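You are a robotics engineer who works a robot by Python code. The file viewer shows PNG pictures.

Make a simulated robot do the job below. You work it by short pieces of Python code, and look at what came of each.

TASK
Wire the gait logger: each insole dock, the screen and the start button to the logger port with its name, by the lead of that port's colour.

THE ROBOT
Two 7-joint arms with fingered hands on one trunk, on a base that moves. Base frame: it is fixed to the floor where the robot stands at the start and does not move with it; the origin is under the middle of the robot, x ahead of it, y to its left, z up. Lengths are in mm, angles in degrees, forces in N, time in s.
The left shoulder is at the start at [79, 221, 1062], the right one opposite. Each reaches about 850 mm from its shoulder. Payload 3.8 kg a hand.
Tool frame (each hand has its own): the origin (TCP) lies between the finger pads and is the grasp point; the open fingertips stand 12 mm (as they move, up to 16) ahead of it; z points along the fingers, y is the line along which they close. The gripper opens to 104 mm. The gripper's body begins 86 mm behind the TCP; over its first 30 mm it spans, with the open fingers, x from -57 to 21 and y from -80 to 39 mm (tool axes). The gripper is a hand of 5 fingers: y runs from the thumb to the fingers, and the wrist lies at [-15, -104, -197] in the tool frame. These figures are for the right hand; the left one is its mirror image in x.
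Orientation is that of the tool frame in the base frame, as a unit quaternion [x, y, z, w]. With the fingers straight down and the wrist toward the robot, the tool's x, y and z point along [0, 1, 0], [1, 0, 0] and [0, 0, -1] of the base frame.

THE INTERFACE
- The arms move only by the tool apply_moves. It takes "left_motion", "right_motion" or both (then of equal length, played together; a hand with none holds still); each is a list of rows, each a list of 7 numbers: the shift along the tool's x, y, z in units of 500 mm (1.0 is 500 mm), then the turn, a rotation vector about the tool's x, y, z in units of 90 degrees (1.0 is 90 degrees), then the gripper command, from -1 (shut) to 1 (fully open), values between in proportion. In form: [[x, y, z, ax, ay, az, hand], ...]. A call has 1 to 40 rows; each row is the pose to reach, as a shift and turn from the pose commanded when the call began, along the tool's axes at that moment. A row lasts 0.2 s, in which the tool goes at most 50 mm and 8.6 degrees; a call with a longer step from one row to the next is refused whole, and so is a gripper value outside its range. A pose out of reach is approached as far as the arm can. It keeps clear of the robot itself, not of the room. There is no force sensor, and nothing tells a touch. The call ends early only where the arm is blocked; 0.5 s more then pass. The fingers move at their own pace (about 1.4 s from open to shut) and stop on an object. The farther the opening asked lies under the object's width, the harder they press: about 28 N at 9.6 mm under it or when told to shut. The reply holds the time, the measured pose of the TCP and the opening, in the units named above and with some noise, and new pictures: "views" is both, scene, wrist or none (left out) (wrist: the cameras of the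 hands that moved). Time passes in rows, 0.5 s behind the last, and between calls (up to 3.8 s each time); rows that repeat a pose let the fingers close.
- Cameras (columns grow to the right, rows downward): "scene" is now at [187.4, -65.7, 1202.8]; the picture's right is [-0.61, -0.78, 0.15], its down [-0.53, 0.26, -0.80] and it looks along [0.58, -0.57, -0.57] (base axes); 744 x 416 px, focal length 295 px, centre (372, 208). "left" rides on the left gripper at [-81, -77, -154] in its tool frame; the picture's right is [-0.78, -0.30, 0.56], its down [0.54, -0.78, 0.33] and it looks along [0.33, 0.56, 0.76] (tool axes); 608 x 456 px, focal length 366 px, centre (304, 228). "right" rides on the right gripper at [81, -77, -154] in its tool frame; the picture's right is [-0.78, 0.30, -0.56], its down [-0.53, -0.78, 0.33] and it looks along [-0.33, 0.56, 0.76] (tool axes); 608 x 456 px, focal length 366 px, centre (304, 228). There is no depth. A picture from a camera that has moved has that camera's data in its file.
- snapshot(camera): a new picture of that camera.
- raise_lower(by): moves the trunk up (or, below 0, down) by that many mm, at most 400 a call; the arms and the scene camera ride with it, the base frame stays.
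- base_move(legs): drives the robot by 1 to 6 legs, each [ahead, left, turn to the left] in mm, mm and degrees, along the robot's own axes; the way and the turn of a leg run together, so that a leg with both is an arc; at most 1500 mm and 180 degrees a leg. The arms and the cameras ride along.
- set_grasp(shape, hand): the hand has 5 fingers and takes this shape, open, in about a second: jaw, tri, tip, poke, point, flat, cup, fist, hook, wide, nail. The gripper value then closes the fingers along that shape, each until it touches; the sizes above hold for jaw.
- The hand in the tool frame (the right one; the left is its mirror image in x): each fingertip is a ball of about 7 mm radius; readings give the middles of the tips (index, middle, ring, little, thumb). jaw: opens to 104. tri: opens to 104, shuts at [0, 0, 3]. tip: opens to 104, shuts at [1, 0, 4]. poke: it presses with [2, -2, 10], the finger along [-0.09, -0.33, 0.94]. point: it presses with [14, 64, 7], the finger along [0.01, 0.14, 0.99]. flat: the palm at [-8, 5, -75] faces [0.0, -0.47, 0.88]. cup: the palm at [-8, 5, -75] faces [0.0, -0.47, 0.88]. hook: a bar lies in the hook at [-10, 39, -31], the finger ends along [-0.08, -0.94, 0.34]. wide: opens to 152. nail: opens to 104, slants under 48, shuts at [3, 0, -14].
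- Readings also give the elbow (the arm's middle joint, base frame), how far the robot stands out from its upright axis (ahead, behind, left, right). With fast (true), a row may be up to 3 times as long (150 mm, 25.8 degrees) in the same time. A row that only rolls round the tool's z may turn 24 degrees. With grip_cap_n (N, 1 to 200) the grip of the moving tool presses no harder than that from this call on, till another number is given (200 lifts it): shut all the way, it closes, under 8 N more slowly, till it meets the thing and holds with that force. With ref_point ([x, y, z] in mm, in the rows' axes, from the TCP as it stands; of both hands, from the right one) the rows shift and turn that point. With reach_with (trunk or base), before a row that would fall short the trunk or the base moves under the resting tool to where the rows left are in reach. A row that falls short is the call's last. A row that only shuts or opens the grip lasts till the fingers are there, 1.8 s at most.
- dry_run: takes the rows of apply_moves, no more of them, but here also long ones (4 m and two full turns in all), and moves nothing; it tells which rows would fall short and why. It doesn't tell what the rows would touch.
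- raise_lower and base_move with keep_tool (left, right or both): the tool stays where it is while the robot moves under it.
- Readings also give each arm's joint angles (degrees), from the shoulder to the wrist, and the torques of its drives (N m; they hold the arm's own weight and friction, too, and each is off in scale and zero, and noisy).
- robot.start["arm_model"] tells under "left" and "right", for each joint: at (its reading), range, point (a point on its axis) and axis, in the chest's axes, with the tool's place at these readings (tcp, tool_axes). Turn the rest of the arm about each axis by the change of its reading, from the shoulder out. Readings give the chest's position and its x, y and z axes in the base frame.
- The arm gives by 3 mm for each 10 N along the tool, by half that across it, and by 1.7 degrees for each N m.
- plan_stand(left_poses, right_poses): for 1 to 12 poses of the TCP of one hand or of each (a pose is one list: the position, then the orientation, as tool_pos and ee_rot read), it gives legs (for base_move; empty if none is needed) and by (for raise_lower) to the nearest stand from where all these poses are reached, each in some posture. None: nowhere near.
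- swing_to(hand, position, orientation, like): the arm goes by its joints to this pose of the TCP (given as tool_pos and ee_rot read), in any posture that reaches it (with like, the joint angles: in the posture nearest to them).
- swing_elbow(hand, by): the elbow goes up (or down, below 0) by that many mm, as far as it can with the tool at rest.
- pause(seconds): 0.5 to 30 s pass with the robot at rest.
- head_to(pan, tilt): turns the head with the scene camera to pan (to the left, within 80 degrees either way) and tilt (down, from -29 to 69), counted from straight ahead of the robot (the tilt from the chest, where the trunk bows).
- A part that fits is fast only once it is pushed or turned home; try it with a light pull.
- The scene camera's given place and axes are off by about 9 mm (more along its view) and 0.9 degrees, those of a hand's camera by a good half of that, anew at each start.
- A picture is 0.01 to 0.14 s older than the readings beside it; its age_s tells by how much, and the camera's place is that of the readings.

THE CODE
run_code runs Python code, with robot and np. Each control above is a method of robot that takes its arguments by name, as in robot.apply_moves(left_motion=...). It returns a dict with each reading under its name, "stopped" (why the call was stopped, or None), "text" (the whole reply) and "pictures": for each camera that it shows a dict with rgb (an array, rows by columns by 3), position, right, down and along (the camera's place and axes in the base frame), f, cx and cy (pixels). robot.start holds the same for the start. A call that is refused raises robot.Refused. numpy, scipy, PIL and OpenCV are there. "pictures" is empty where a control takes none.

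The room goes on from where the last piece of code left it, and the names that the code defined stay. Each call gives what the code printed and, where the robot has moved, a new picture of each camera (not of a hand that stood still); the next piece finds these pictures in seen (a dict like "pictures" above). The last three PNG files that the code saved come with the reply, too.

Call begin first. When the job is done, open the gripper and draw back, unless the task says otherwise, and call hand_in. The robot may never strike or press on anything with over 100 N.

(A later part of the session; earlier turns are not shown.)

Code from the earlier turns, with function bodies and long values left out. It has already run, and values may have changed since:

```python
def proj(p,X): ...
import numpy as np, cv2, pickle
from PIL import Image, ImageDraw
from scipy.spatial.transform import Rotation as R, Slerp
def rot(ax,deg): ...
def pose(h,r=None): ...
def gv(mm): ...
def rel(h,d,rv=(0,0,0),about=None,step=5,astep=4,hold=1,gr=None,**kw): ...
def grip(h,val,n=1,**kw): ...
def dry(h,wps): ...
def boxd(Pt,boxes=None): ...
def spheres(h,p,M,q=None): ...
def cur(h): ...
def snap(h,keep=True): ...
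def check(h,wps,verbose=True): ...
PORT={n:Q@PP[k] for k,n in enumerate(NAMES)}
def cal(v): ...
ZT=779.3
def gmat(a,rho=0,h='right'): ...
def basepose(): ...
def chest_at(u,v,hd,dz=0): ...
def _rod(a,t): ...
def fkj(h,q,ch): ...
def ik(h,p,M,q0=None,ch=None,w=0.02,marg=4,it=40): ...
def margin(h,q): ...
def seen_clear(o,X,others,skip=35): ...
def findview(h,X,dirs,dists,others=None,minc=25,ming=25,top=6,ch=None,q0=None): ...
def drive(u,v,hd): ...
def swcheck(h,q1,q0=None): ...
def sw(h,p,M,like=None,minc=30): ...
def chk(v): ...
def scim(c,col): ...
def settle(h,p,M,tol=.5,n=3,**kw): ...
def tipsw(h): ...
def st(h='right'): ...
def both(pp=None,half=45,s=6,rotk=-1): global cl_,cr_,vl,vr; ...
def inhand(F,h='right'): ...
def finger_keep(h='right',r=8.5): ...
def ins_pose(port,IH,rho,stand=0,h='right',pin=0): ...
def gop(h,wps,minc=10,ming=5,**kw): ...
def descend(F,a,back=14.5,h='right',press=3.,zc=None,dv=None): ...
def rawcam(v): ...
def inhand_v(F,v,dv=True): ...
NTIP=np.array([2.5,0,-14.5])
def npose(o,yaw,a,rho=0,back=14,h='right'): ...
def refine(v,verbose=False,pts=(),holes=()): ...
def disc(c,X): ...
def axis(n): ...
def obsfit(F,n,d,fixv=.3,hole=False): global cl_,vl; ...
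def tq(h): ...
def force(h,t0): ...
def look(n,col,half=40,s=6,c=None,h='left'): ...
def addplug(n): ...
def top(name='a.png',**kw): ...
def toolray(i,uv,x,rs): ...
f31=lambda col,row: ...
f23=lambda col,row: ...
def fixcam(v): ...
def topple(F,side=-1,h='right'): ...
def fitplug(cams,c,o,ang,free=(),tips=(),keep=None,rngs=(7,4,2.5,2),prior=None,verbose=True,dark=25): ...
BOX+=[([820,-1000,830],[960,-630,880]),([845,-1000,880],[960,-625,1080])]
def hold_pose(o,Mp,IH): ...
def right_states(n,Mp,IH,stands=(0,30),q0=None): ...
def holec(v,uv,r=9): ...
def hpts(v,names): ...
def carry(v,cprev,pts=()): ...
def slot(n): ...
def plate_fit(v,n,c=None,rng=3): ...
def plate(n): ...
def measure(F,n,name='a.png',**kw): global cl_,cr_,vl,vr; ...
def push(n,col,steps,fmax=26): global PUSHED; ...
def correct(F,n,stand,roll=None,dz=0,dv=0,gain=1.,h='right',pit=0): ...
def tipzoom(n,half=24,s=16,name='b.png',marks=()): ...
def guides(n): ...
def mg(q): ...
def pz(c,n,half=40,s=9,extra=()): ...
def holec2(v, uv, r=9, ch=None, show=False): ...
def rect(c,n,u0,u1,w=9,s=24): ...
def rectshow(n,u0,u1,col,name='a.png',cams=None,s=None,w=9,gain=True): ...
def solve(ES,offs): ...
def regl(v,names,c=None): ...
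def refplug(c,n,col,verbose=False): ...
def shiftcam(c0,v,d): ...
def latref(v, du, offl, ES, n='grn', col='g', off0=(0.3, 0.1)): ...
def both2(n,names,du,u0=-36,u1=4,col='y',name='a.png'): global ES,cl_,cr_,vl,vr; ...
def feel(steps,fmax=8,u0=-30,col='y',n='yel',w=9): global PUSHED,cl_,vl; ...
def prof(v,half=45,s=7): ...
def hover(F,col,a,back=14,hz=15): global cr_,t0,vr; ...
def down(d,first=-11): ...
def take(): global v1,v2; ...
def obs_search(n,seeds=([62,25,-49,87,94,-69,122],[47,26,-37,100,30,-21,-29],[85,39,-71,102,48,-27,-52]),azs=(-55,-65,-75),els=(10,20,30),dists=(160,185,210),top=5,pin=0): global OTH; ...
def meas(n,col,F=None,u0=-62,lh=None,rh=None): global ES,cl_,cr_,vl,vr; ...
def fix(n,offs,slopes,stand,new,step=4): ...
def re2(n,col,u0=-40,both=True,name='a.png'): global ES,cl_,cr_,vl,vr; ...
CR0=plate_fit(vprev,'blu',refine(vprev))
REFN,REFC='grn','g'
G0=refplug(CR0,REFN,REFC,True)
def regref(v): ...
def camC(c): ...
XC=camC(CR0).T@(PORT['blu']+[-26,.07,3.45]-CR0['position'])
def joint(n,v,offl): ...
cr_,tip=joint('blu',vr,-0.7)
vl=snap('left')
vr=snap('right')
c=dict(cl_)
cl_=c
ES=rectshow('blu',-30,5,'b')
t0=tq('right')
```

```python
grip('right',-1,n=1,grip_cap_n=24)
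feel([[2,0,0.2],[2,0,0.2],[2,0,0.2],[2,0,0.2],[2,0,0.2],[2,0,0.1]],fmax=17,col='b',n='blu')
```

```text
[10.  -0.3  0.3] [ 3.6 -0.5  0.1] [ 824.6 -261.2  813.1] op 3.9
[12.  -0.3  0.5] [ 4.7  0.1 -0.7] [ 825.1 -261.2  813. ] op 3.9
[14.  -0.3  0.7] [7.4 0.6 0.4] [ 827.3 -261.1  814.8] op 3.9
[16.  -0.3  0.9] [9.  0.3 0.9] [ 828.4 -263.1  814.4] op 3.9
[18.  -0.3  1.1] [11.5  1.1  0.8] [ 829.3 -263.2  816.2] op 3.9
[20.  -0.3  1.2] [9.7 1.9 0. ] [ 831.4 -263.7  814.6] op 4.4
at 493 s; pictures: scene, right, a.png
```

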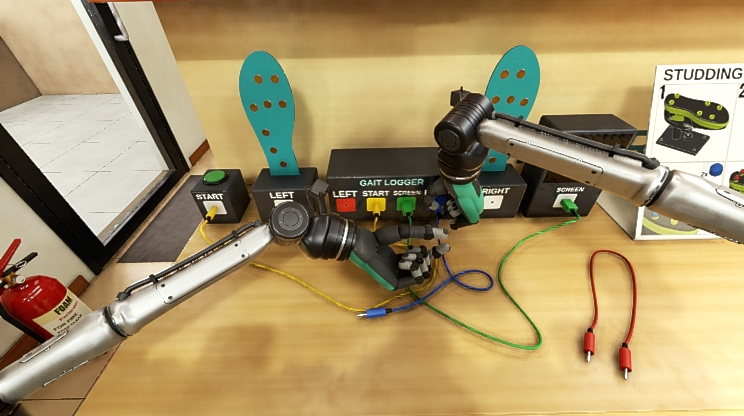

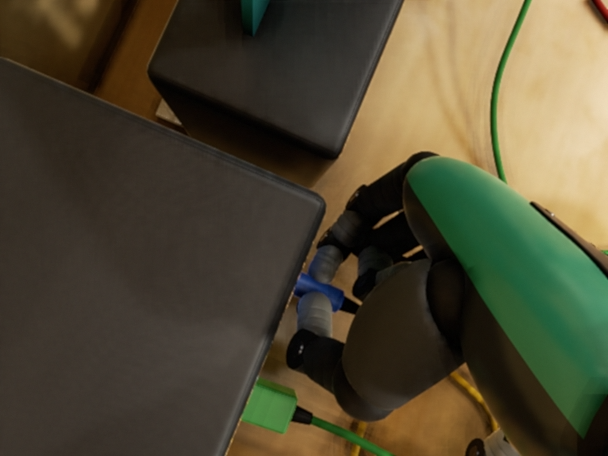

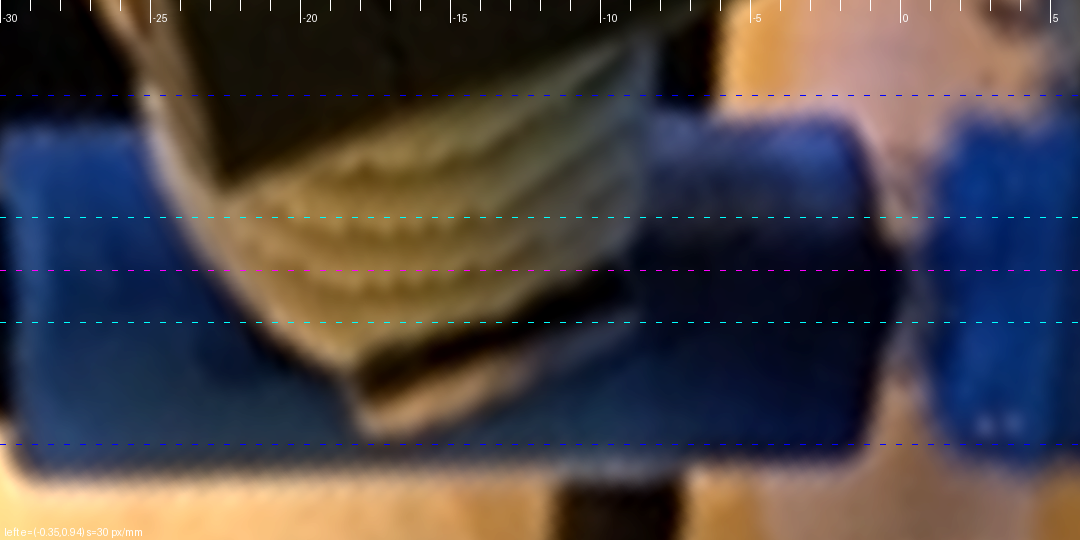

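```python
feel([[2,0,0.1],[1.5,0,0],[1.5,0,0],[1.5,0,0],[1.5,0,0]],fmax=17.5,col='b',n='blu')
```

```text
[22.  -0.3  1.3] [ 9.4  1.2 -0.3] [ 833.2 -263.   814.4] op 4.4
[23.5 -0.3  1.3] [13.3  1.4 -1.3] [ 833.5 -262.8  814.6] op 4.7
[25.  -0.3  1.3] [14.2  1.7 -0.3] [ 833.9 -262.9  814.7] op 4.7
[26.5 -0.3  1.3] [18.8  1.9 -1. ] [ 836.1 -263.8  814.3] op 4.8
at 495 s; pictures: scene, a.png
```

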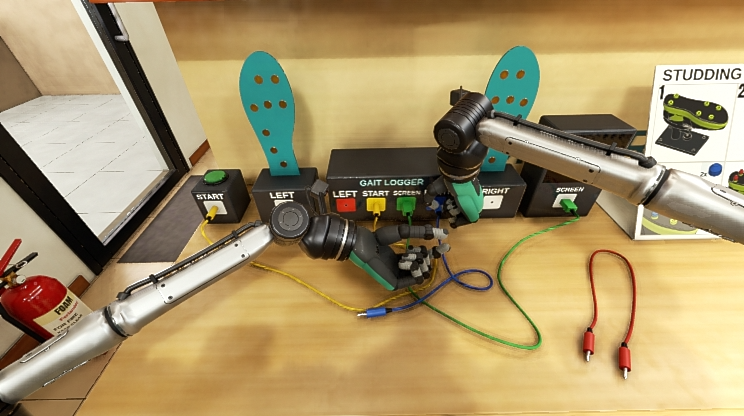

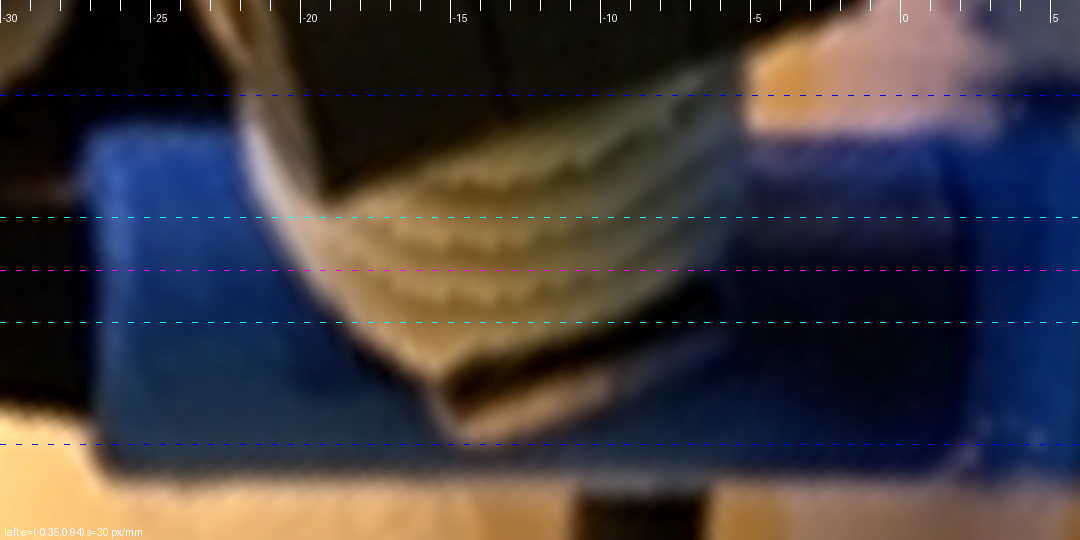

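```python
def finish(n,col,back=7.5,op=16,up=(-4,-11,20)):
    global vl,cl_
    rel('right',[-back,0,-0.8],step=3); f=force('right',t0); print('unloaded',f)
    for k in range(3):
        rel('right',[-1.5,0,0]); f=force('right',t0); print('pull',f)
        if f[0]<-2.5: break
    vl=snap('left'); c=dict(cl_); c['rgb']=vl['rgb']; cl_=c; rectshow(n,-34,6,col,cams=[cl_],name='b.png')
    rel('right',[6.5,0,0],step=3); print('press',force('right',t0))
    rel('right',[-3.2,0,0],step=3); print('rest',force('right',t0))
    grip('right',gv(op),n=2); st(); print('open',force('right',t0))
finish('blu','b')
```

```text
unloaded [ 4.39  1.84 -1.8 ]
pull [-0.17  1.16 -1.5 ]
pull [-1.5   1.59 -1.1 ]
pull [-6.19 -0.14 -0.72]
press [ 8.94  1.45 -1.55]
rest [ 1.72  0.66 -1.33]
[ 833.06 -261.12  813.4 ] tips [ 831.49 -282.3   817.42  831.33 -255.05  834.84] tq [22.88, 0.43, 4.63, 1.93, -0.3, 0.03, -0.04] op 17.5
open [-0.59 -0.39  0.72]
at 501 s; pictures: scene, right, b.png
```

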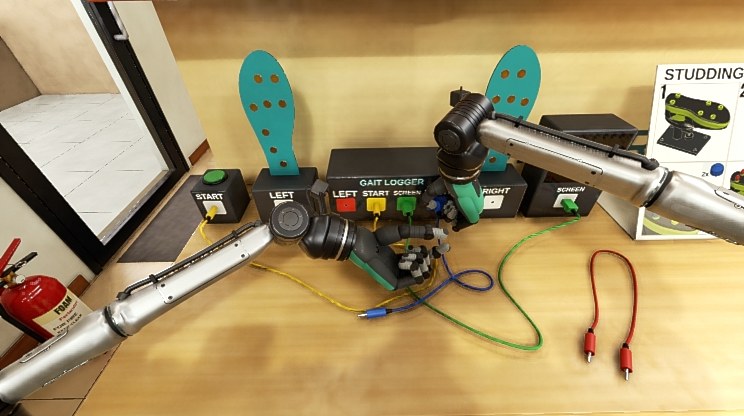

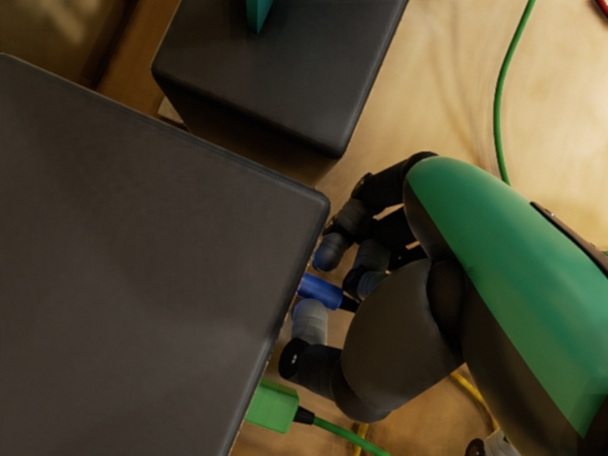

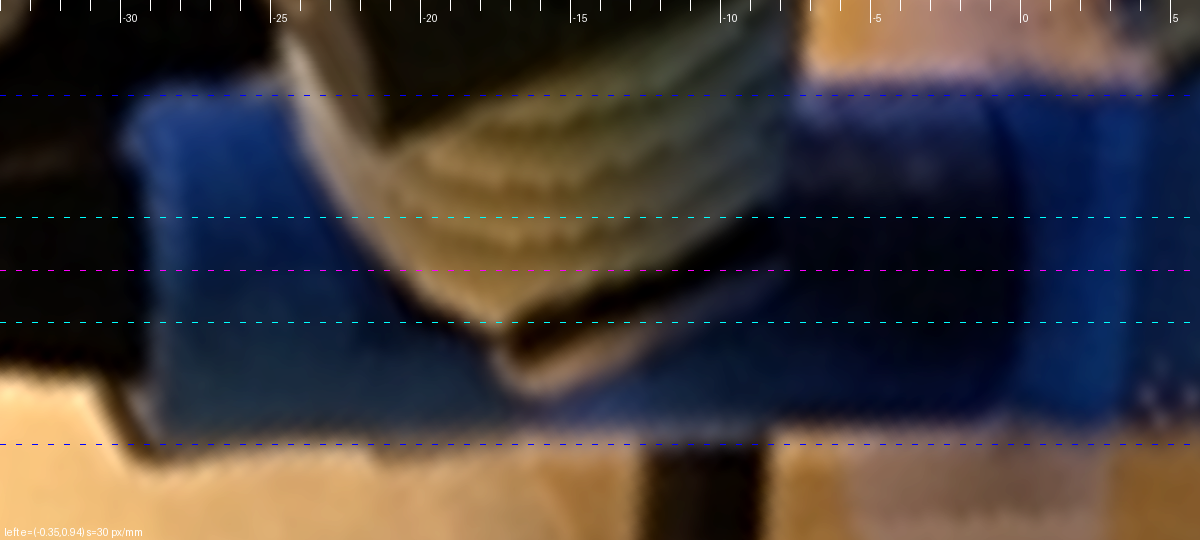

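```python
rel('right',[-3,-11,20],step=6); print(force('right',t0))
rel('right',[-15,-18,35],step=12)
addplug('blu')
vl=snap('left'); c=dict(cl_); c['rgb']=vl['rgb']; cl_=c; rectshow('blu',-42,6,'b',cams=[cl_],name='b.png')
_,pl,Ml,ql=cur('left')
gop('left',[(pl+[-30,60,40],Ml),(np.array([670,40,960.]),Ml)],minc=15)
_,p,M,q=cur('right')
gop('right',[(p+[-30,-10,20],M),(np.array([700,-400,950.]),rot([0,0,1],60)@M)],minc=4)
top()
```

```text
[-0.6  -0.37  0.55]
check left clear (42.1, 8) gap 108.0 ikerr 0.0 [50, 74, -36, 103, 141, -70, 105]
check right clear (21.3, 15) gap 321.3 ikerr 0.0 [99, 68, -68, 104, 91, -91, 76]
at 508 s; pictures: scene, right, left, b.png, a.png
```

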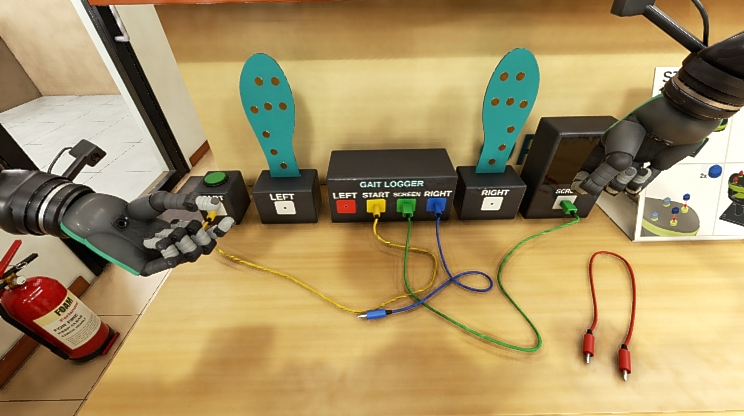

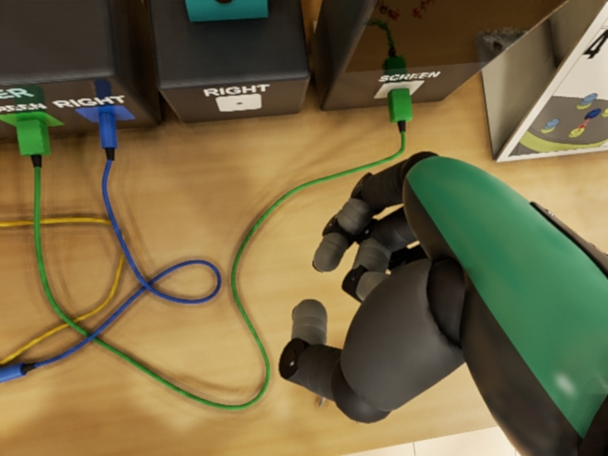

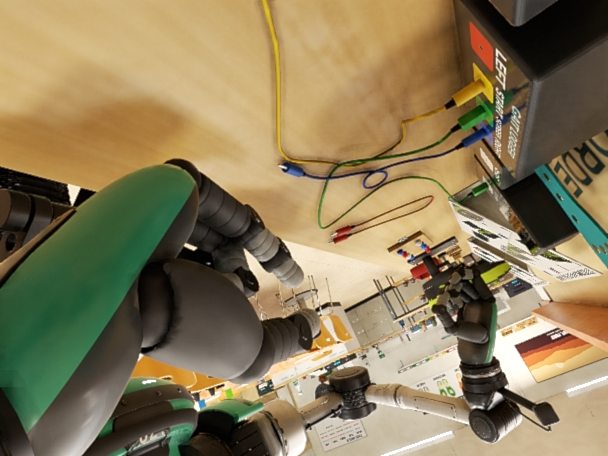

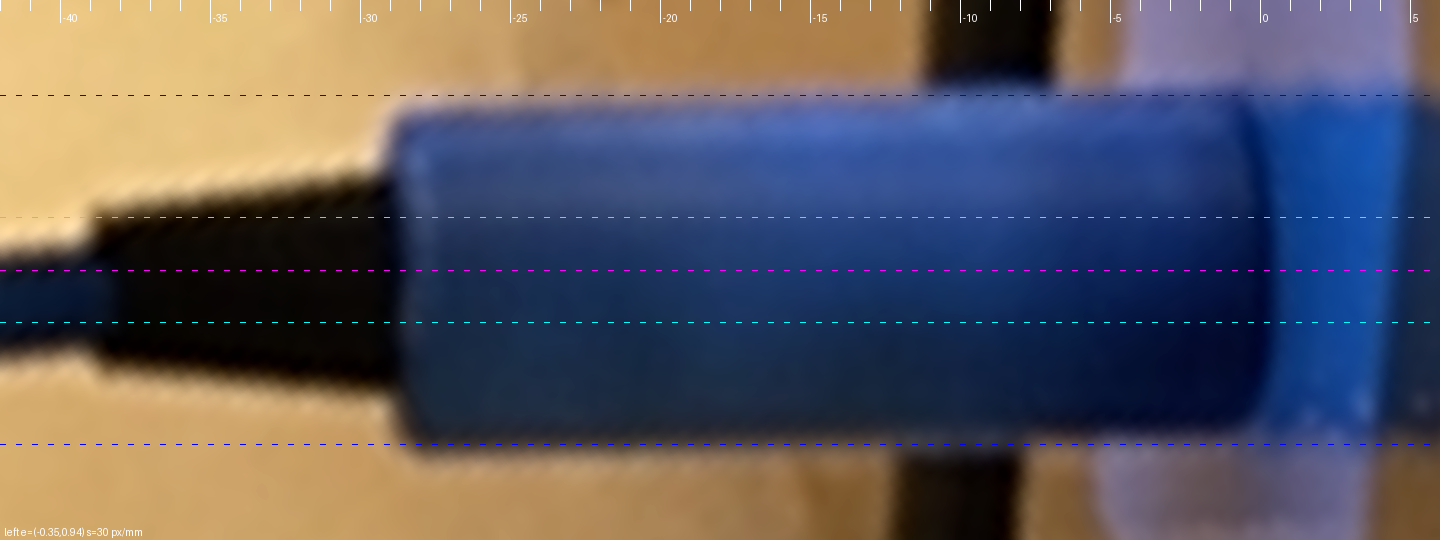

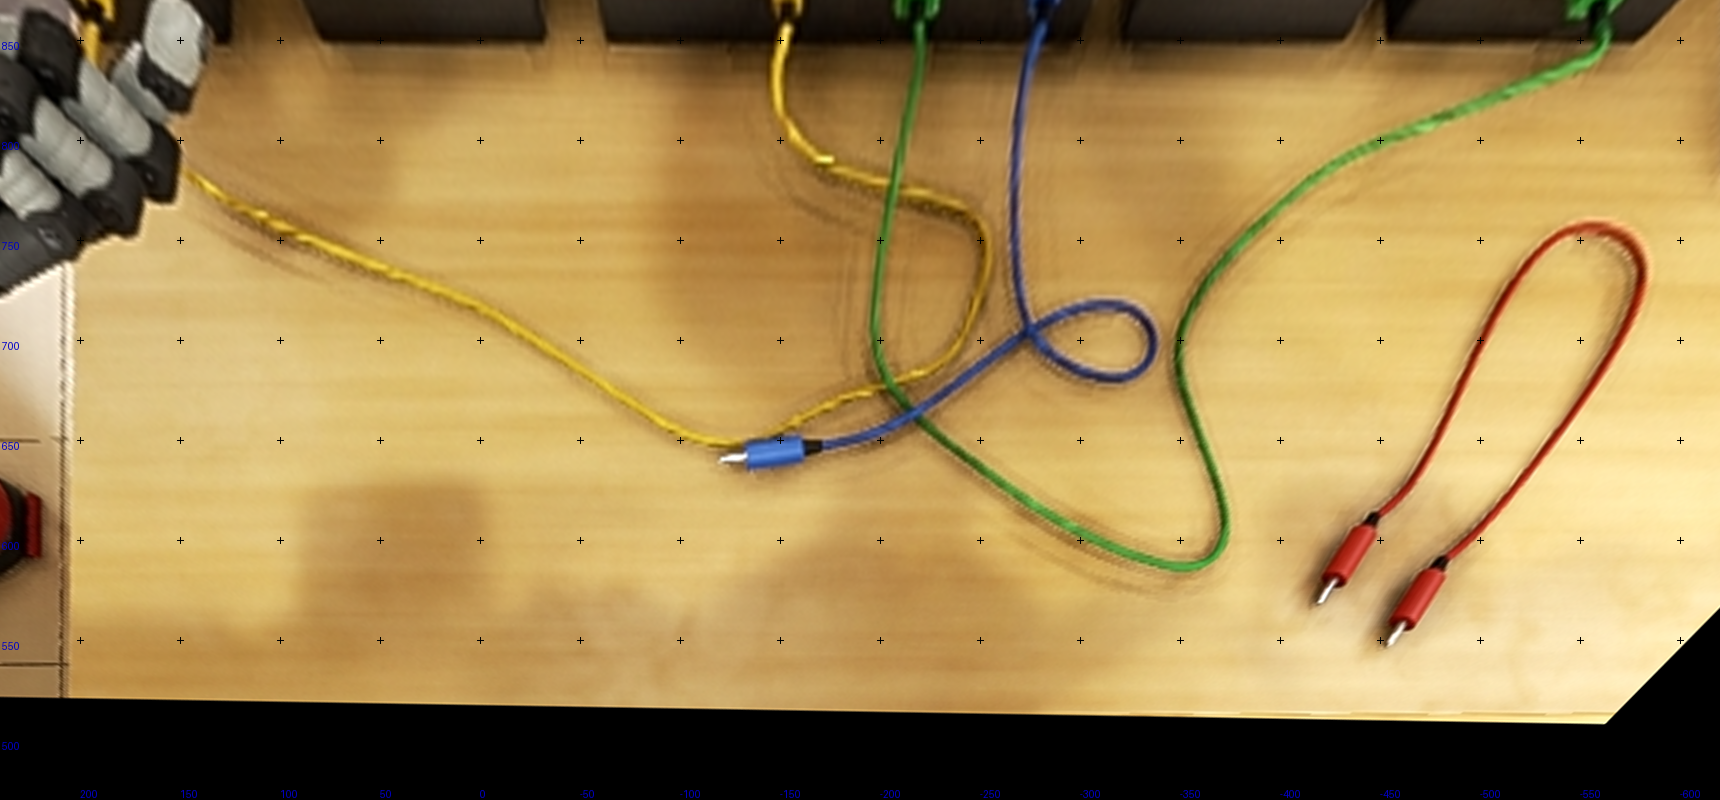

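```python
oB1=np.array([640,-133,785.1])
pp_,Mp_=npose(np.r_[oB1[:2],ZT+8],95,22,back=14)
_,p,M,q=cur('right')
gop('right',[(np.array([660,-260,900.]),rot([0,0,1],20)@M),(pp_+[5,-35,55],Mp_)])
grip('right',gv(62),n=2)
vr=snap('right'); cr_=refine(vr,True)
FB1=fitplug([cr_],'b',oB1,[96,0,0],prior=[20,20,.05,30,.1,1],keep=finger_keep(),rngs=(12,7,4,2.5,2))
def orth(c,cen,z=783,half=70,s=6):
    us=cen[0]+half-(np.arange(2*half*s)+.5)/s; vs=cen[1]+half-(np.arange(2*half*s)+.5)/s
    Pw=np.stack([np.tile(us[:,None],(1,len(vs))),np.tile(vs,(len(us),1)),np.full((len(us),len(vs)),float(z))],-1)
    uv=proj(c,Pw.reshape(-1,3)).reshape(len(us),len(vs),2); im=cv2.remap(c['rgb'],(uv[...,0]-.5).astype('f4'),(uv[...,1]-.5).astype('f4'),cv2.INTER_CUBIC)
    I=Image.fromarray(im); D=ImageDraw.Draw(I)
    for u_ in range(int(np.ceil((cen[0]-half)/10))*10,int(cen[0]+half)+1,10):
        y=(cen[0]+half-u_)*s; D.text((2,y-5),str(u_),fill=(255,255,255))
        for v_ in range(int(np.ceil((cen[1]-half)/10))*10,int(cen[1]+half)+1,10):
            x=(cen[1]+half-v_)*s; D.ellipse([x-1,y-1,x+1,y+1],fill=(255,0,255)); D.text((x-10,2),str(v_),fill=(255,255,255))
    return np.array(I)
Image.fromarray(orth(cr_,[645,-150])).save('a.png'); st()
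```

```text
check right clear (49.3, 15) gap 208.9 ikerr 0.0 [82, 55, -80, 131, 45, -62, 84]
view 249 right ['red'] 0 [ 0.04 -0.16 -0.31 -0.01  0.01 -0.  ]
fit b o [ 639.56 -132.71  785.1 ] ang [97.92 -0.   -0.  ] n [82] med 0.17 sd [0.15 0.15 0.05 0.53 0.1  0.  ]
[ 644.11 -178.27  827.5 ] tips [ 681.93 -176.71  830.48  604.77 -182.78  830.73] tq [15.07, 1.03, 4.26, 2.28, -0.49, 0.64, -0.04] op 61.8
at 512 s; pictures: scene, right, a.png
```

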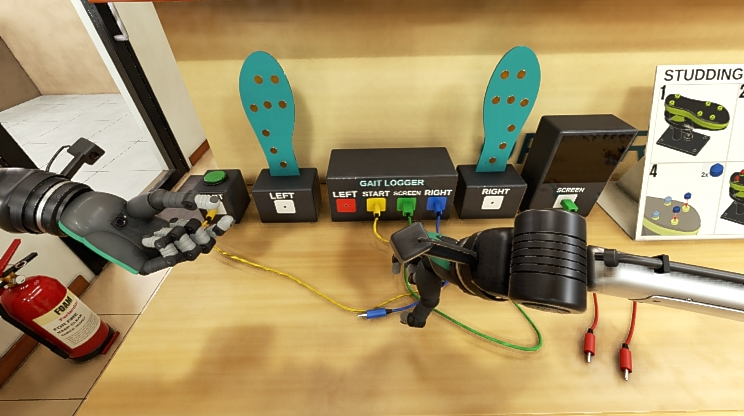

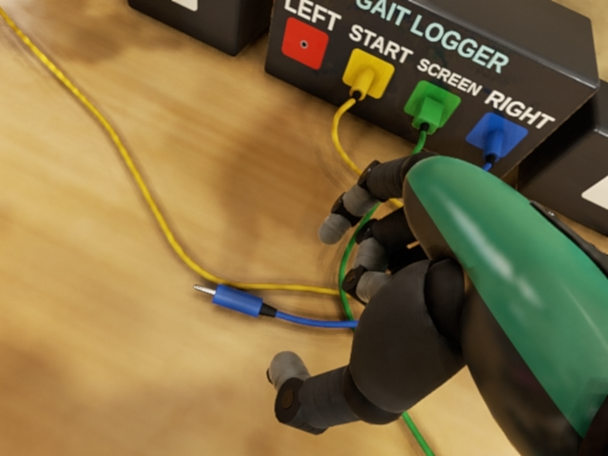

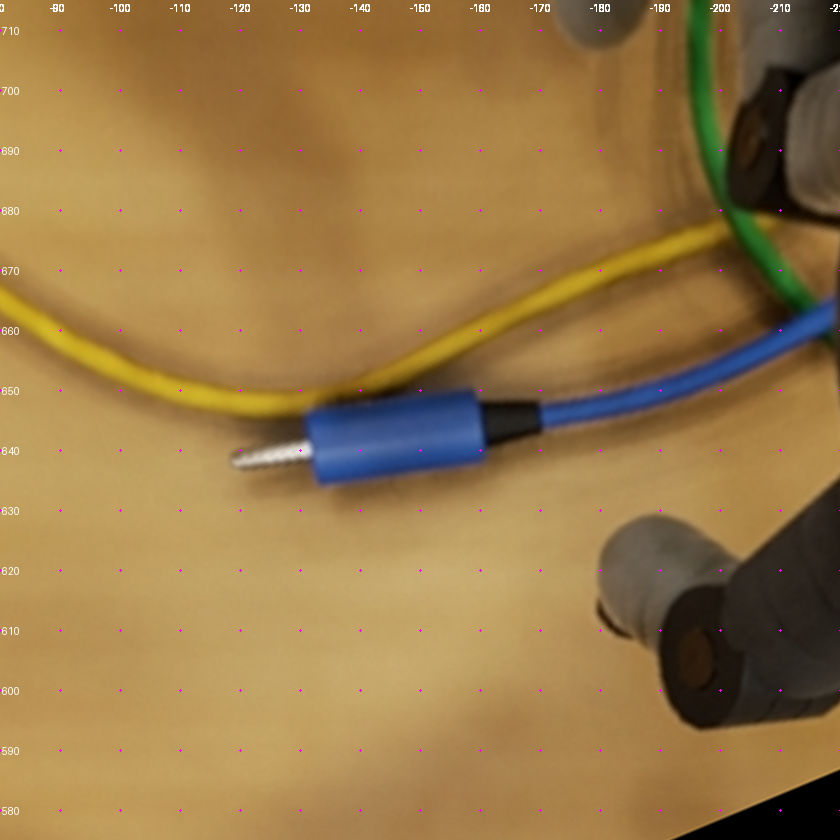

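```python
idx=np.array(tipsw('right'))[0]; t0=tq('right')
rel('right',np.array([657.5,-176,800])-idx,step=12); st()
rel('right',[0,0,-10.5],step=4); st(); print(force('right',t0))
rel('right',[-12,12,0],step=3); rel('right',[-19,14,0],step=3); st(); print(force('right',t0))
rel('right',[4,0,32],step=6)
grip('right',gv(22),n=2)
rel('right',[25,-25,0],step=12)
vr=snap('right'); cr_=refine(vr,True)
Image.fromarray(orth(cr_,[635,-150])).save('a.png'); st()
```

```text
[ 620.43 -176.63  796.8 ] tips [ 658.25 -175.07  799.78  581.09 -181.14  800.03] tq [13.78, 2.02, 3.95, 3.32, -0.52, 0.65, -0.03] op 61.9
[ 621.17 -177.85  786.2 ] tips [ 659.   -176.32  789.13  581.83 -182.32  789.49] tq [14.4, 0.97, 4.07, 2.91, -0.48, 0.57, -0.08] op 61.9
[-1.39 -0.56  0.49]
[ 591.08 -153.13  785.8 ] tips [ 630.6  -151.4   789.53  551.74 -157.64  789.03] tq [12.8, 0.38, 3.77, 3.85, -0.55, 0.42, -0.02] op 61.8
[-3.09 -1.07  0.89]
view 250 right [] 0 [0. 0. 0. 0. 0. 0.]
[ 618.71 -175.96  817.9 ] tips [ 636.72 -178.04  830.46  601.91 -180.5   832.82] tq [13.59, 1.95, 4.15, 2.76, -0.54, 0.51, 0.0] op 20.9
at 523 s; pictures: scene, right, a.png
```

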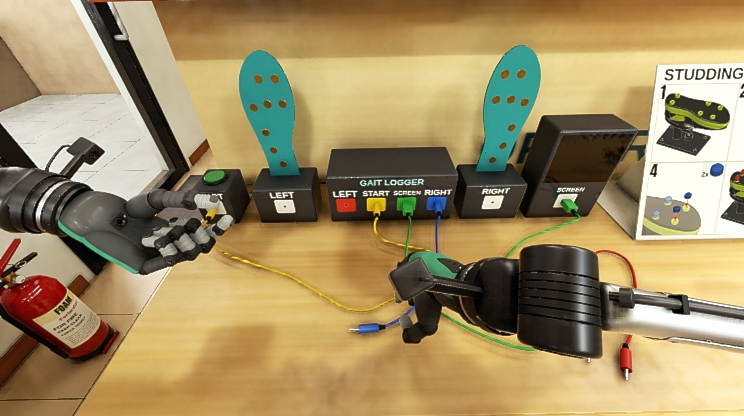

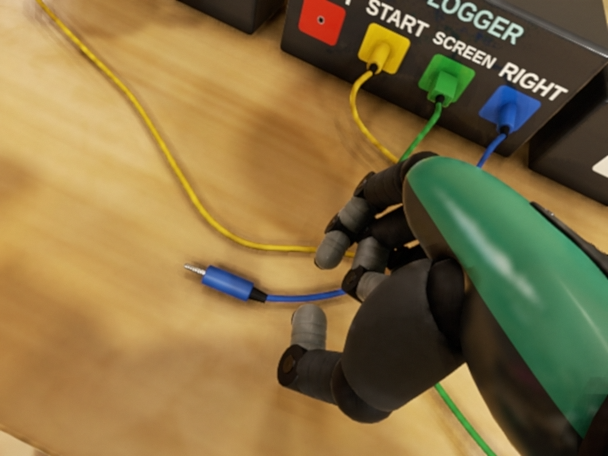

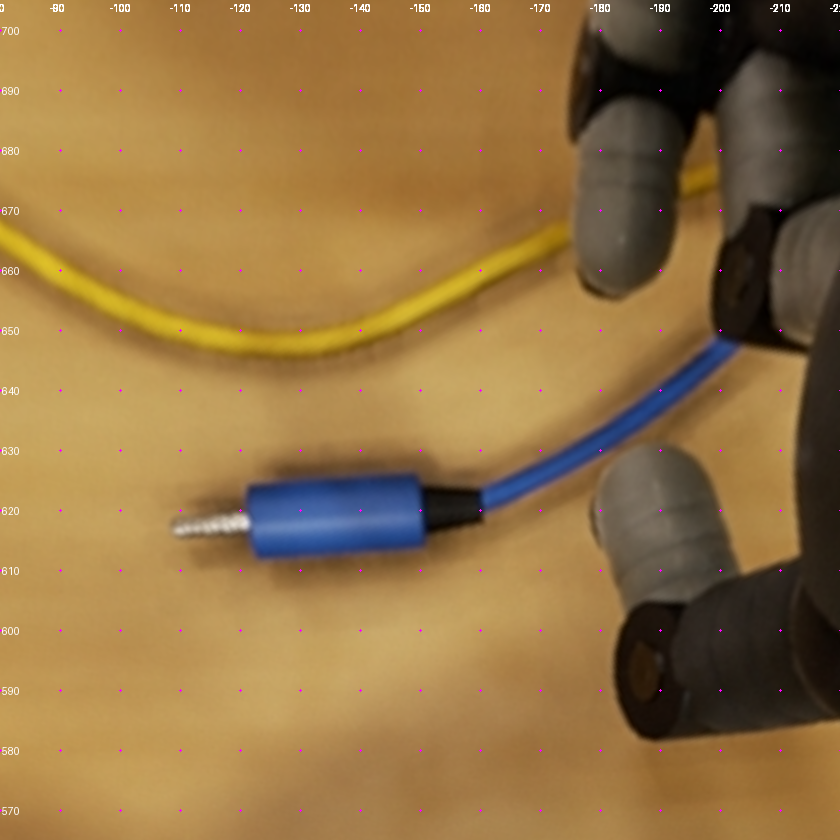

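```python
FB1=fitplug([cr_],'b',[617.5,-122.5,785.1],[93,0,0],prior=[20,20,.05,30,.1,1],keep=finger_keep())
grip('right',gv(19),n=1)
G,d=hover(FB1,'b',23,back=14.5)
```

```text
fit b o [ 617.17 -123.03  785.1 ] ang [93.94 -0.   -0.  ] n [86] med 0.15 sd [0.14 0.12 0.05 0.53 0.1  0.  ]
check right clear (13.2, 0) gap 179.4 ikerr 0.0 [76, 47, -83, 132, 31, -67, 93]
fit b o [ 615.88 -121.2   785.1 ] ang [94.83  0.   -0.  ] n [73] med 0.2 sd [0.13 0.13 0.05 0.58 0.1  0.  ]
offset [ -0.7   3.5 -15.6] tips z 799.6002981215546 801.875374799937 dyaw 0.9 [0. 0. 0. 0. 0. 0.]
at 525 s; pictures: scene, right, a.png
```

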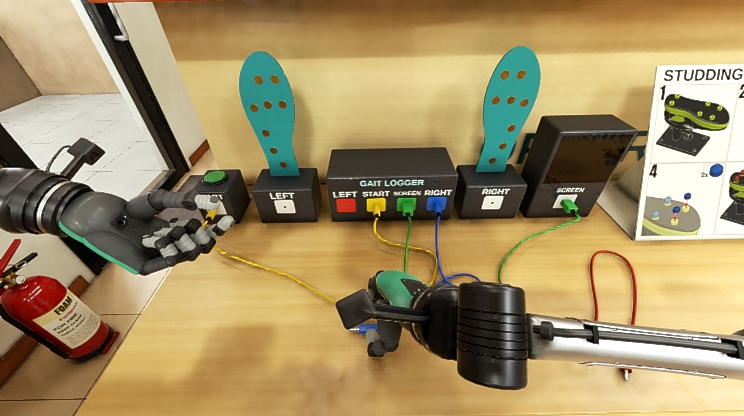

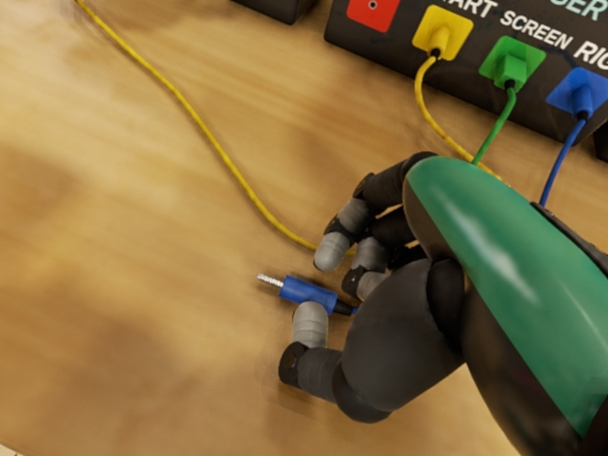

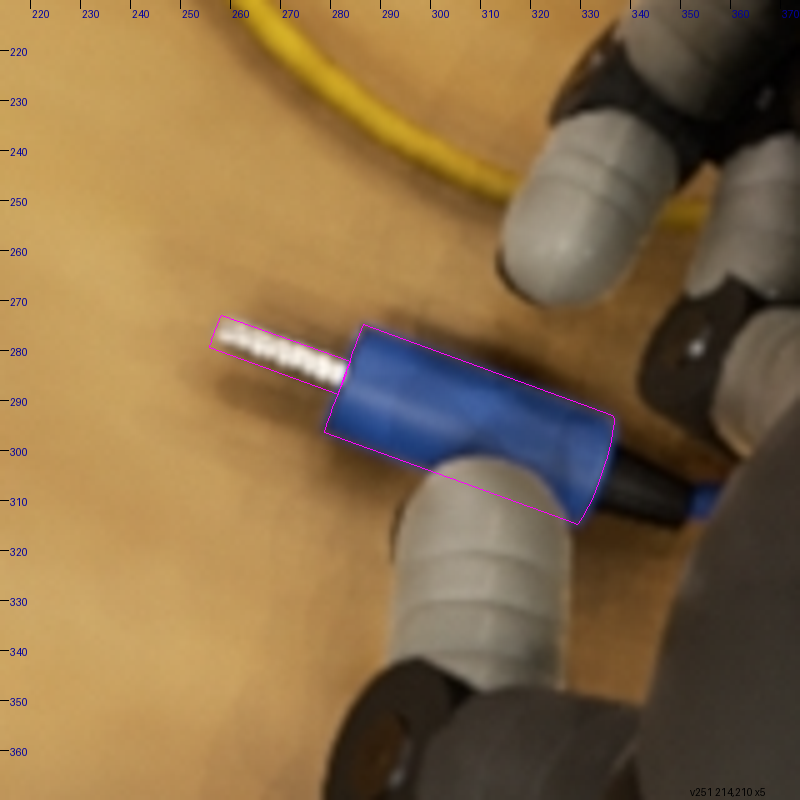

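```python
p,M=pose('right'); mid=p+M@NTIP; d=G['o']-G['M'][:,0]*15-mid; print(d, np.array(tipsw('right'))[[0,4]])
down(d,first=-9)
```

```text
[ -0.13   2.48 -16.  ] [[ 634.45 -137.57  799.6 ]
 [ 601.19 -140.82  801.88]]
[ 617.08 -131.8   780.5 ] tips [ 634.43 -134.19  793.3   601.17 -137.44  795.58] tq [15.12, 1.21, 4.1, 4.02, -0.53, 0.48, -0.03] op 19.1
[-0.4  -1.    0.73]
[ 617.02 -132.25  778.8 ] tips [ 634.35 -134.63  791.63  601.08 -137.86  793.86] tq [14.37, 0.19, 4.15, 3.64, -0.6, 0.66, -0.08] op 19.1
[ 1.19  1.57 -1.21]
[ 617.61 -131.51  776.9 ] tips [ 634.96 -133.9   789.7   601.7  -137.14  791.98] tq [14.5, 0.36, 4.14, 3.73, -0.61, 0.6, -0.01] op 19.1
[ 0.9   1.05 -0.81]
[ 617.5 -134.2  776.7] tips [ 634.85 -136.59  789.5   601.58 -139.83  791.78] tq [14.23, 0.12, 4.06, 3.7, -0.57, 0.66, -0.06] op 19.1
[ 1.05  1.66 -1.36]
[ 617.43 -131.89  774.  ] tips [ 634.76 -134.27  786.83  601.49 -137.5   789.06] tq [14.11, 1.43, 4.24, 3.67, -0.56, 0.48, -0.09] op 19.1
[ 0.31 -0.54 -0.32]
[ 617.52 -131.86  773.5 ] tips [ 634.51 -133.62  787.37  600.5  -136.19  788.7 ] tq [13.83, 1.23, 3.57, 3.17, -0.41, 0.26, -0.1] op 18.9
[ 0.69 -0.28 -2.22]
at 529 s; pictures: scene, right
```

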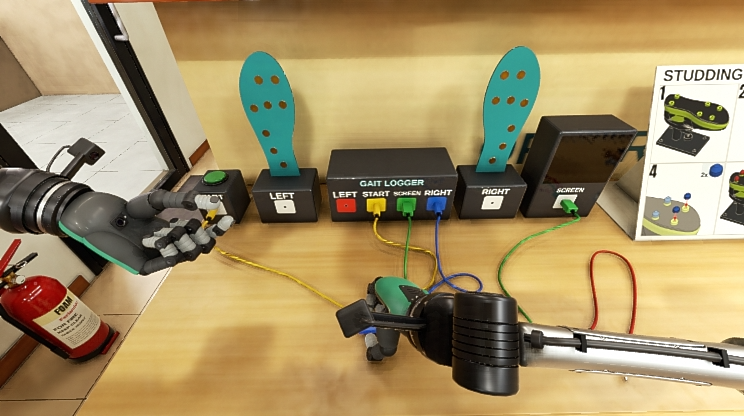

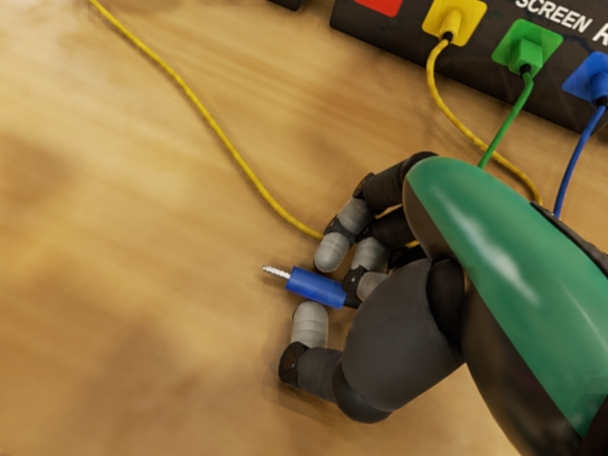

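```python
rel('right',[0,-1,2]); rel('right',[0,-1,-2]); st()
take()
```

```text
[ 618.52 -135.01  772.6 ] tips [ 635.58 -136.36  786.31  601.49 -139.33  787.8 ] tq [13.35, 1.29, 3.41, 4.02, -0.28, 0.2, -0.09] op 19.4
[ 618.46 -135.13  772.9 ] tips [ 629.83 -136.98  785.03  606.43 -139.49  786.87] tq [13.1, 1.09, 3.02, 4.02, -0.17, 0.27, -0.1] op 9.5
[ 618.23 -134.79  786.9 ] tips [ 626.89 -135.85  800.9   606.25 -139.05  800.93] tq [15.41, 1.15, 4.25, 3.78, -0.52, 0.6, -0.05] op 7.2
[ 618.45 -134.82  787.  ] tips [ 627.11 -135.88  801.    607.2  -139.47  801.29] tq [14.82, 0.67, 4.18, 3.62, -0.55, 0.54, -0.02] op 6.1
[ 618.45 -134.82  787.  ] tips [ 627.11 -135.88  801.    605.89 -139.48  803.16] tq [14.74, 0.5, 4.25, 3.83, -0.54, 0.55, -0.04] op 5.9
[ 618.45 -134.82  787.  ] tips [ 627.11 -135.88  801.    606.55 -138.8   801.91] tq [14.82, 0.41, 4.28, 3.7, -0.55, 0.54, -0.07] op 5.3
at 533 s; pictures: scene, right, a.png
```

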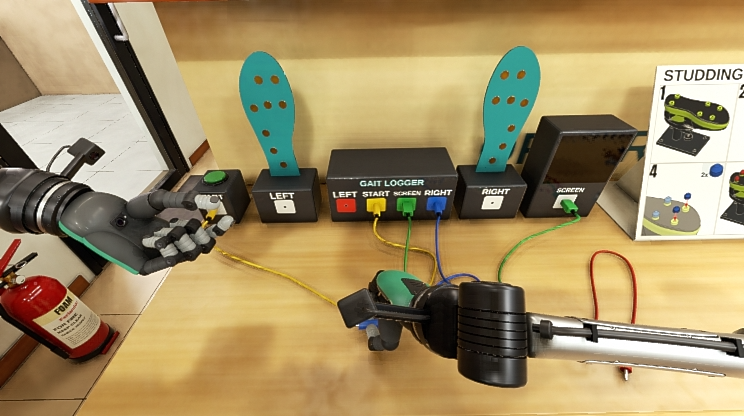

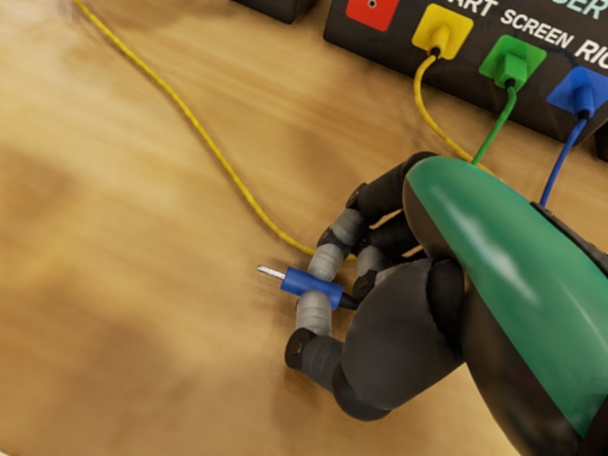

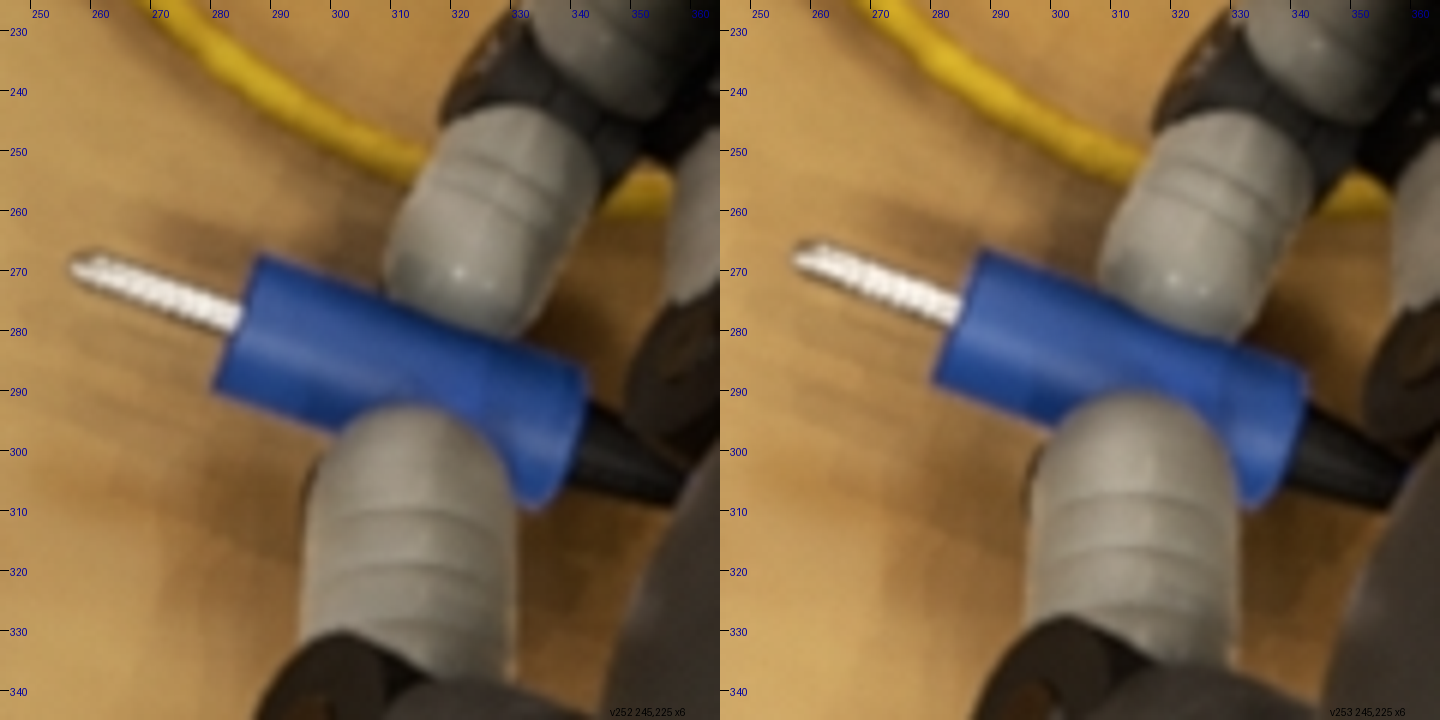

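```python
a=23; rho=30
IH=(NTIP+gmat(a).T@np.array([15,0,-2.5]),gmat(a).T)
rel('right',[-5,0,35],step=12)
drive(180,-245,0)
p,M=pose('right'); print(p)
pi_,Mi=ins_pose(PORT['dRIGHT'],IH,rho,30,pin=14)
sl=Slerp([0,1],R.from_matrix([M,Mi]))
wps=[(np.array([625,-340,825.]),sl(.15).as_matrix()),(np.array([700,-385,835.]),sl(.6).as_matrix()),(pi_+[-20,-5,12],sl(.95).as_matrix()),(pi_,Mi)]
print(pi_); print(check('right',wps)); print(dry('right',wps)[:100])
for a2 in (17,20,23):
    IH2=(NTIP+gmat(a2).T@np.array([15,0,-2.5]),gmat(a2).T); p2,M2=ins_pose(PORT['dRIGHT'],IH2,rho,-3,pin=0); Pt,rad=spheres('right',p2,M2); print(a2,(boxd(Pt)-rad).round())
```

```text
base [ 177.44 -250.12   -0.44]
[ 612.79 -242.38  820.4 ]
[ 792.36 -370.33  813.84]
check right clear (30.9, 0) gap 208.8 ikerr 0.0 [80, 36, -67, 97, 51, -96, 155]
(30.9, 208.8, np.float64(0.02384468853549448))
every row is in reach
right fingertips at the last pose, as now bent (base frame): [[617.0, -627.0, 
17 [  3.   3.   4.   7.  21.  37.  42.   8.  30.  58.  21.  29.  58.  49.  70. -10.  28.]
20 [ 4.  4.  5.  9. 22. 37. 40. 12. 33. 60. 23. 31. 60. 55. 76. -2. 36.]
23 [ 4.  4.  7. 10. 23. 35. 37. 15. 36. 59. 24. 33. 62. 60. 82.  6. 44.]
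at 536 s; pictures: scene, right, left
```

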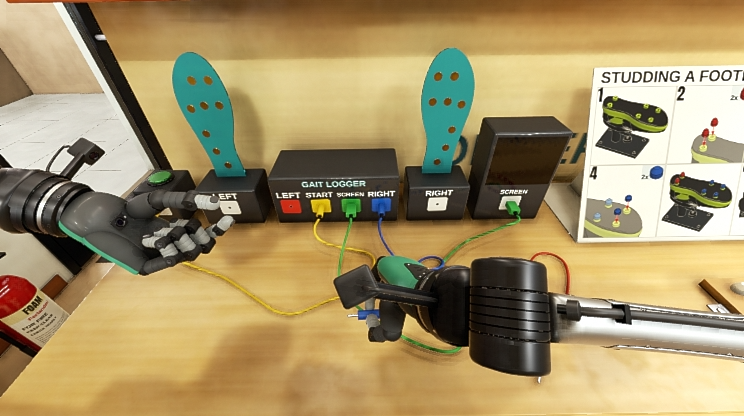

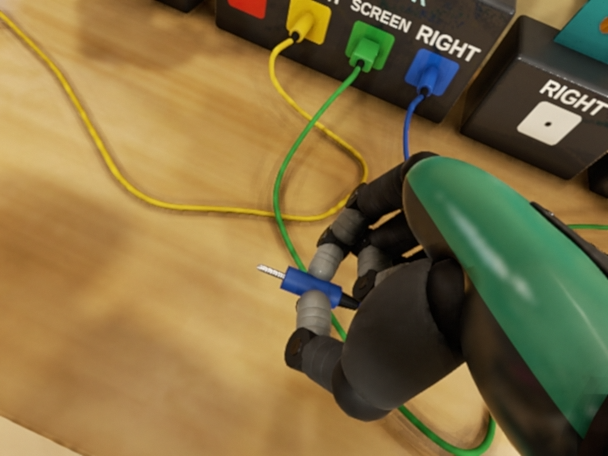

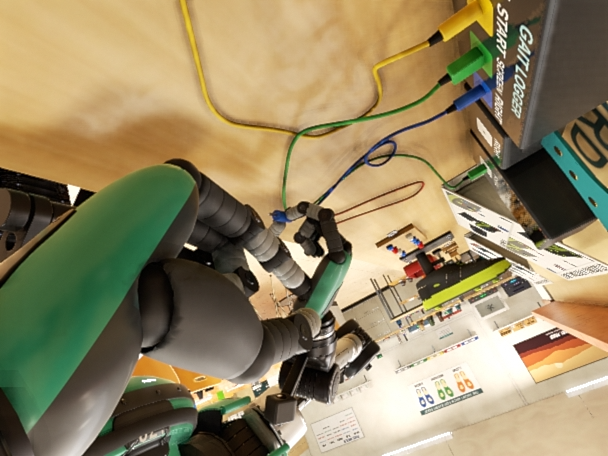

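```python
print(BOX)
gop('right',wps,minc=5,step=20,astep=5)
st(); print(cur('right'))
allr=obs_search('dRIGHT',seeds=([62,25,-49,87,94,-69,122],),azs=(-65,-75),els=(15,22,30),dists=(190,210,230),top=8)
```

```text
[([510, -1600, 745], [980, 208, 779.3]), ([848, 126, 779.3], [920, 192, 885]), ([848, -32, 779.3], [940, 80, 868]), ([890, -25, 779.3], [903, 75, 1110]), ([848, -303, 779.3], [950, -60, 893]), ([848, -432, 779.3], [925, -320, 868]), ([890, -430, 779.3], [903, -325, 1110]), ([848, -580, 779.3], [935, -451, 982]), ([795, -1000, 779.3], [960, -630, 830]), ([590, -1000, 779.3], [740, -730, 810]), ([985, -1600, 0], [1400, 240, 1200]), ([790, -1600, 1160], [1400, 290, 1240]), ([-600, 740, 0], [600, 1200, 2200]), ([785, np.float64(150.00421615459604), 779.3], [848, np.float64(168.00421615459604), np.float64(829.5341378035413)]), ([820, -1000, 830], [960, -630, 880]), ([845, -1000, 880], [960, -625, 1080]), ([785, np.float64(-525.1977602247363), 779.3], [848, np.float64(-507.19776022473627), np.float64(830.1018669044214)]), ([785, np.float64(-219.2226563791547), 779.3], [848, np.float64(-201.2226563791547), np.float64(830.0262998150671)]), ([785, np.float64(-161.12355248565927), 779.3], [848, np.float64(-143.12355248565927), np.float64(829.9520500667729)]), ([785, np.float64(-277.3098367325482), 779.3], [848, np.float64(-259.3098367325482), np.float64(830.1102082418964)])]
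check right clear (30.9, 0) gap 208.8 ikerr 0.0 [80, 36, -67, 97, 51, -96, 155]
[ 791.48 -372.08  815.1 ] tips [ 789.89 -386.56  822.85  787.36 -370.27  834.62] tq [21.36, 1.0, 4.61, 3.33, -0.42, -0.01, -0.01] op 5.3
('right', array([ 791.48, -372.08,  815.1 ]), array([[ 0.92, -0.  ,  0.39],
       [-0.2 , -0.86,  0.46],
       [ 0.34, -0.5 , -0.8 ]]), [80.9, 36.0, -68.1, 96.6, 52.3, -95.7, 155.4])
home q [ 83.  31. -68.  84.  52. -93. 150.] 0.03284165756618799 (6.6, 1)
seed [62, 25, -49, 87, 94, -69, 122]
17.4 [ 708.4  -338.43  865.53] [60, 28, -50, 96, 90, -64, 133] (-75, 30, 230, (510, 110), 43.0, 33.8)
16.7 [ 708.27 -322.35  838.58] [59, 30, -51, 94, 87, -64, 117] (-75, 30, 230, (510, 110), 16.4, 57.9)
15.1 [ 708.78 -337.6   866.02] [54, 28, -46, 95, 94, -59, 129] (-75, 22, 230, (510, 110), 32.6, 37.0)
14.1 [ 712.88 -355.16  855.53] [60, 25, -51, 93, 88, -63, 132] (-75, 30, 210, (510, 110), 33.4, 22.2)
13.3 [ 708.82 -334.59  863.17] [48, 26, -43, 94, 100, -57, 122] (-75, 15, 230, (510, 110), 21.8, 42.8)
12.2 [ 713.58 -355.51  858.53] [54, 25, -48, 92, 93, -58, 128] (-75, 22, 210, (510, 110), 26.0, 23.3)
10.4 [ 713.82 -353.25  857.99] [49, 23, -44, 91, 98, -56, 122] (-75, 15, 210, (510, 110), 16.7, 27.8)
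10.4 [ 701.05 -351.8   846.85] [56, 29, -52, 103, 74, -58, 139] (-65, 30, 230, (510, 110), 24.8, 34.2)
at 541 s; pictures: scene, right
```

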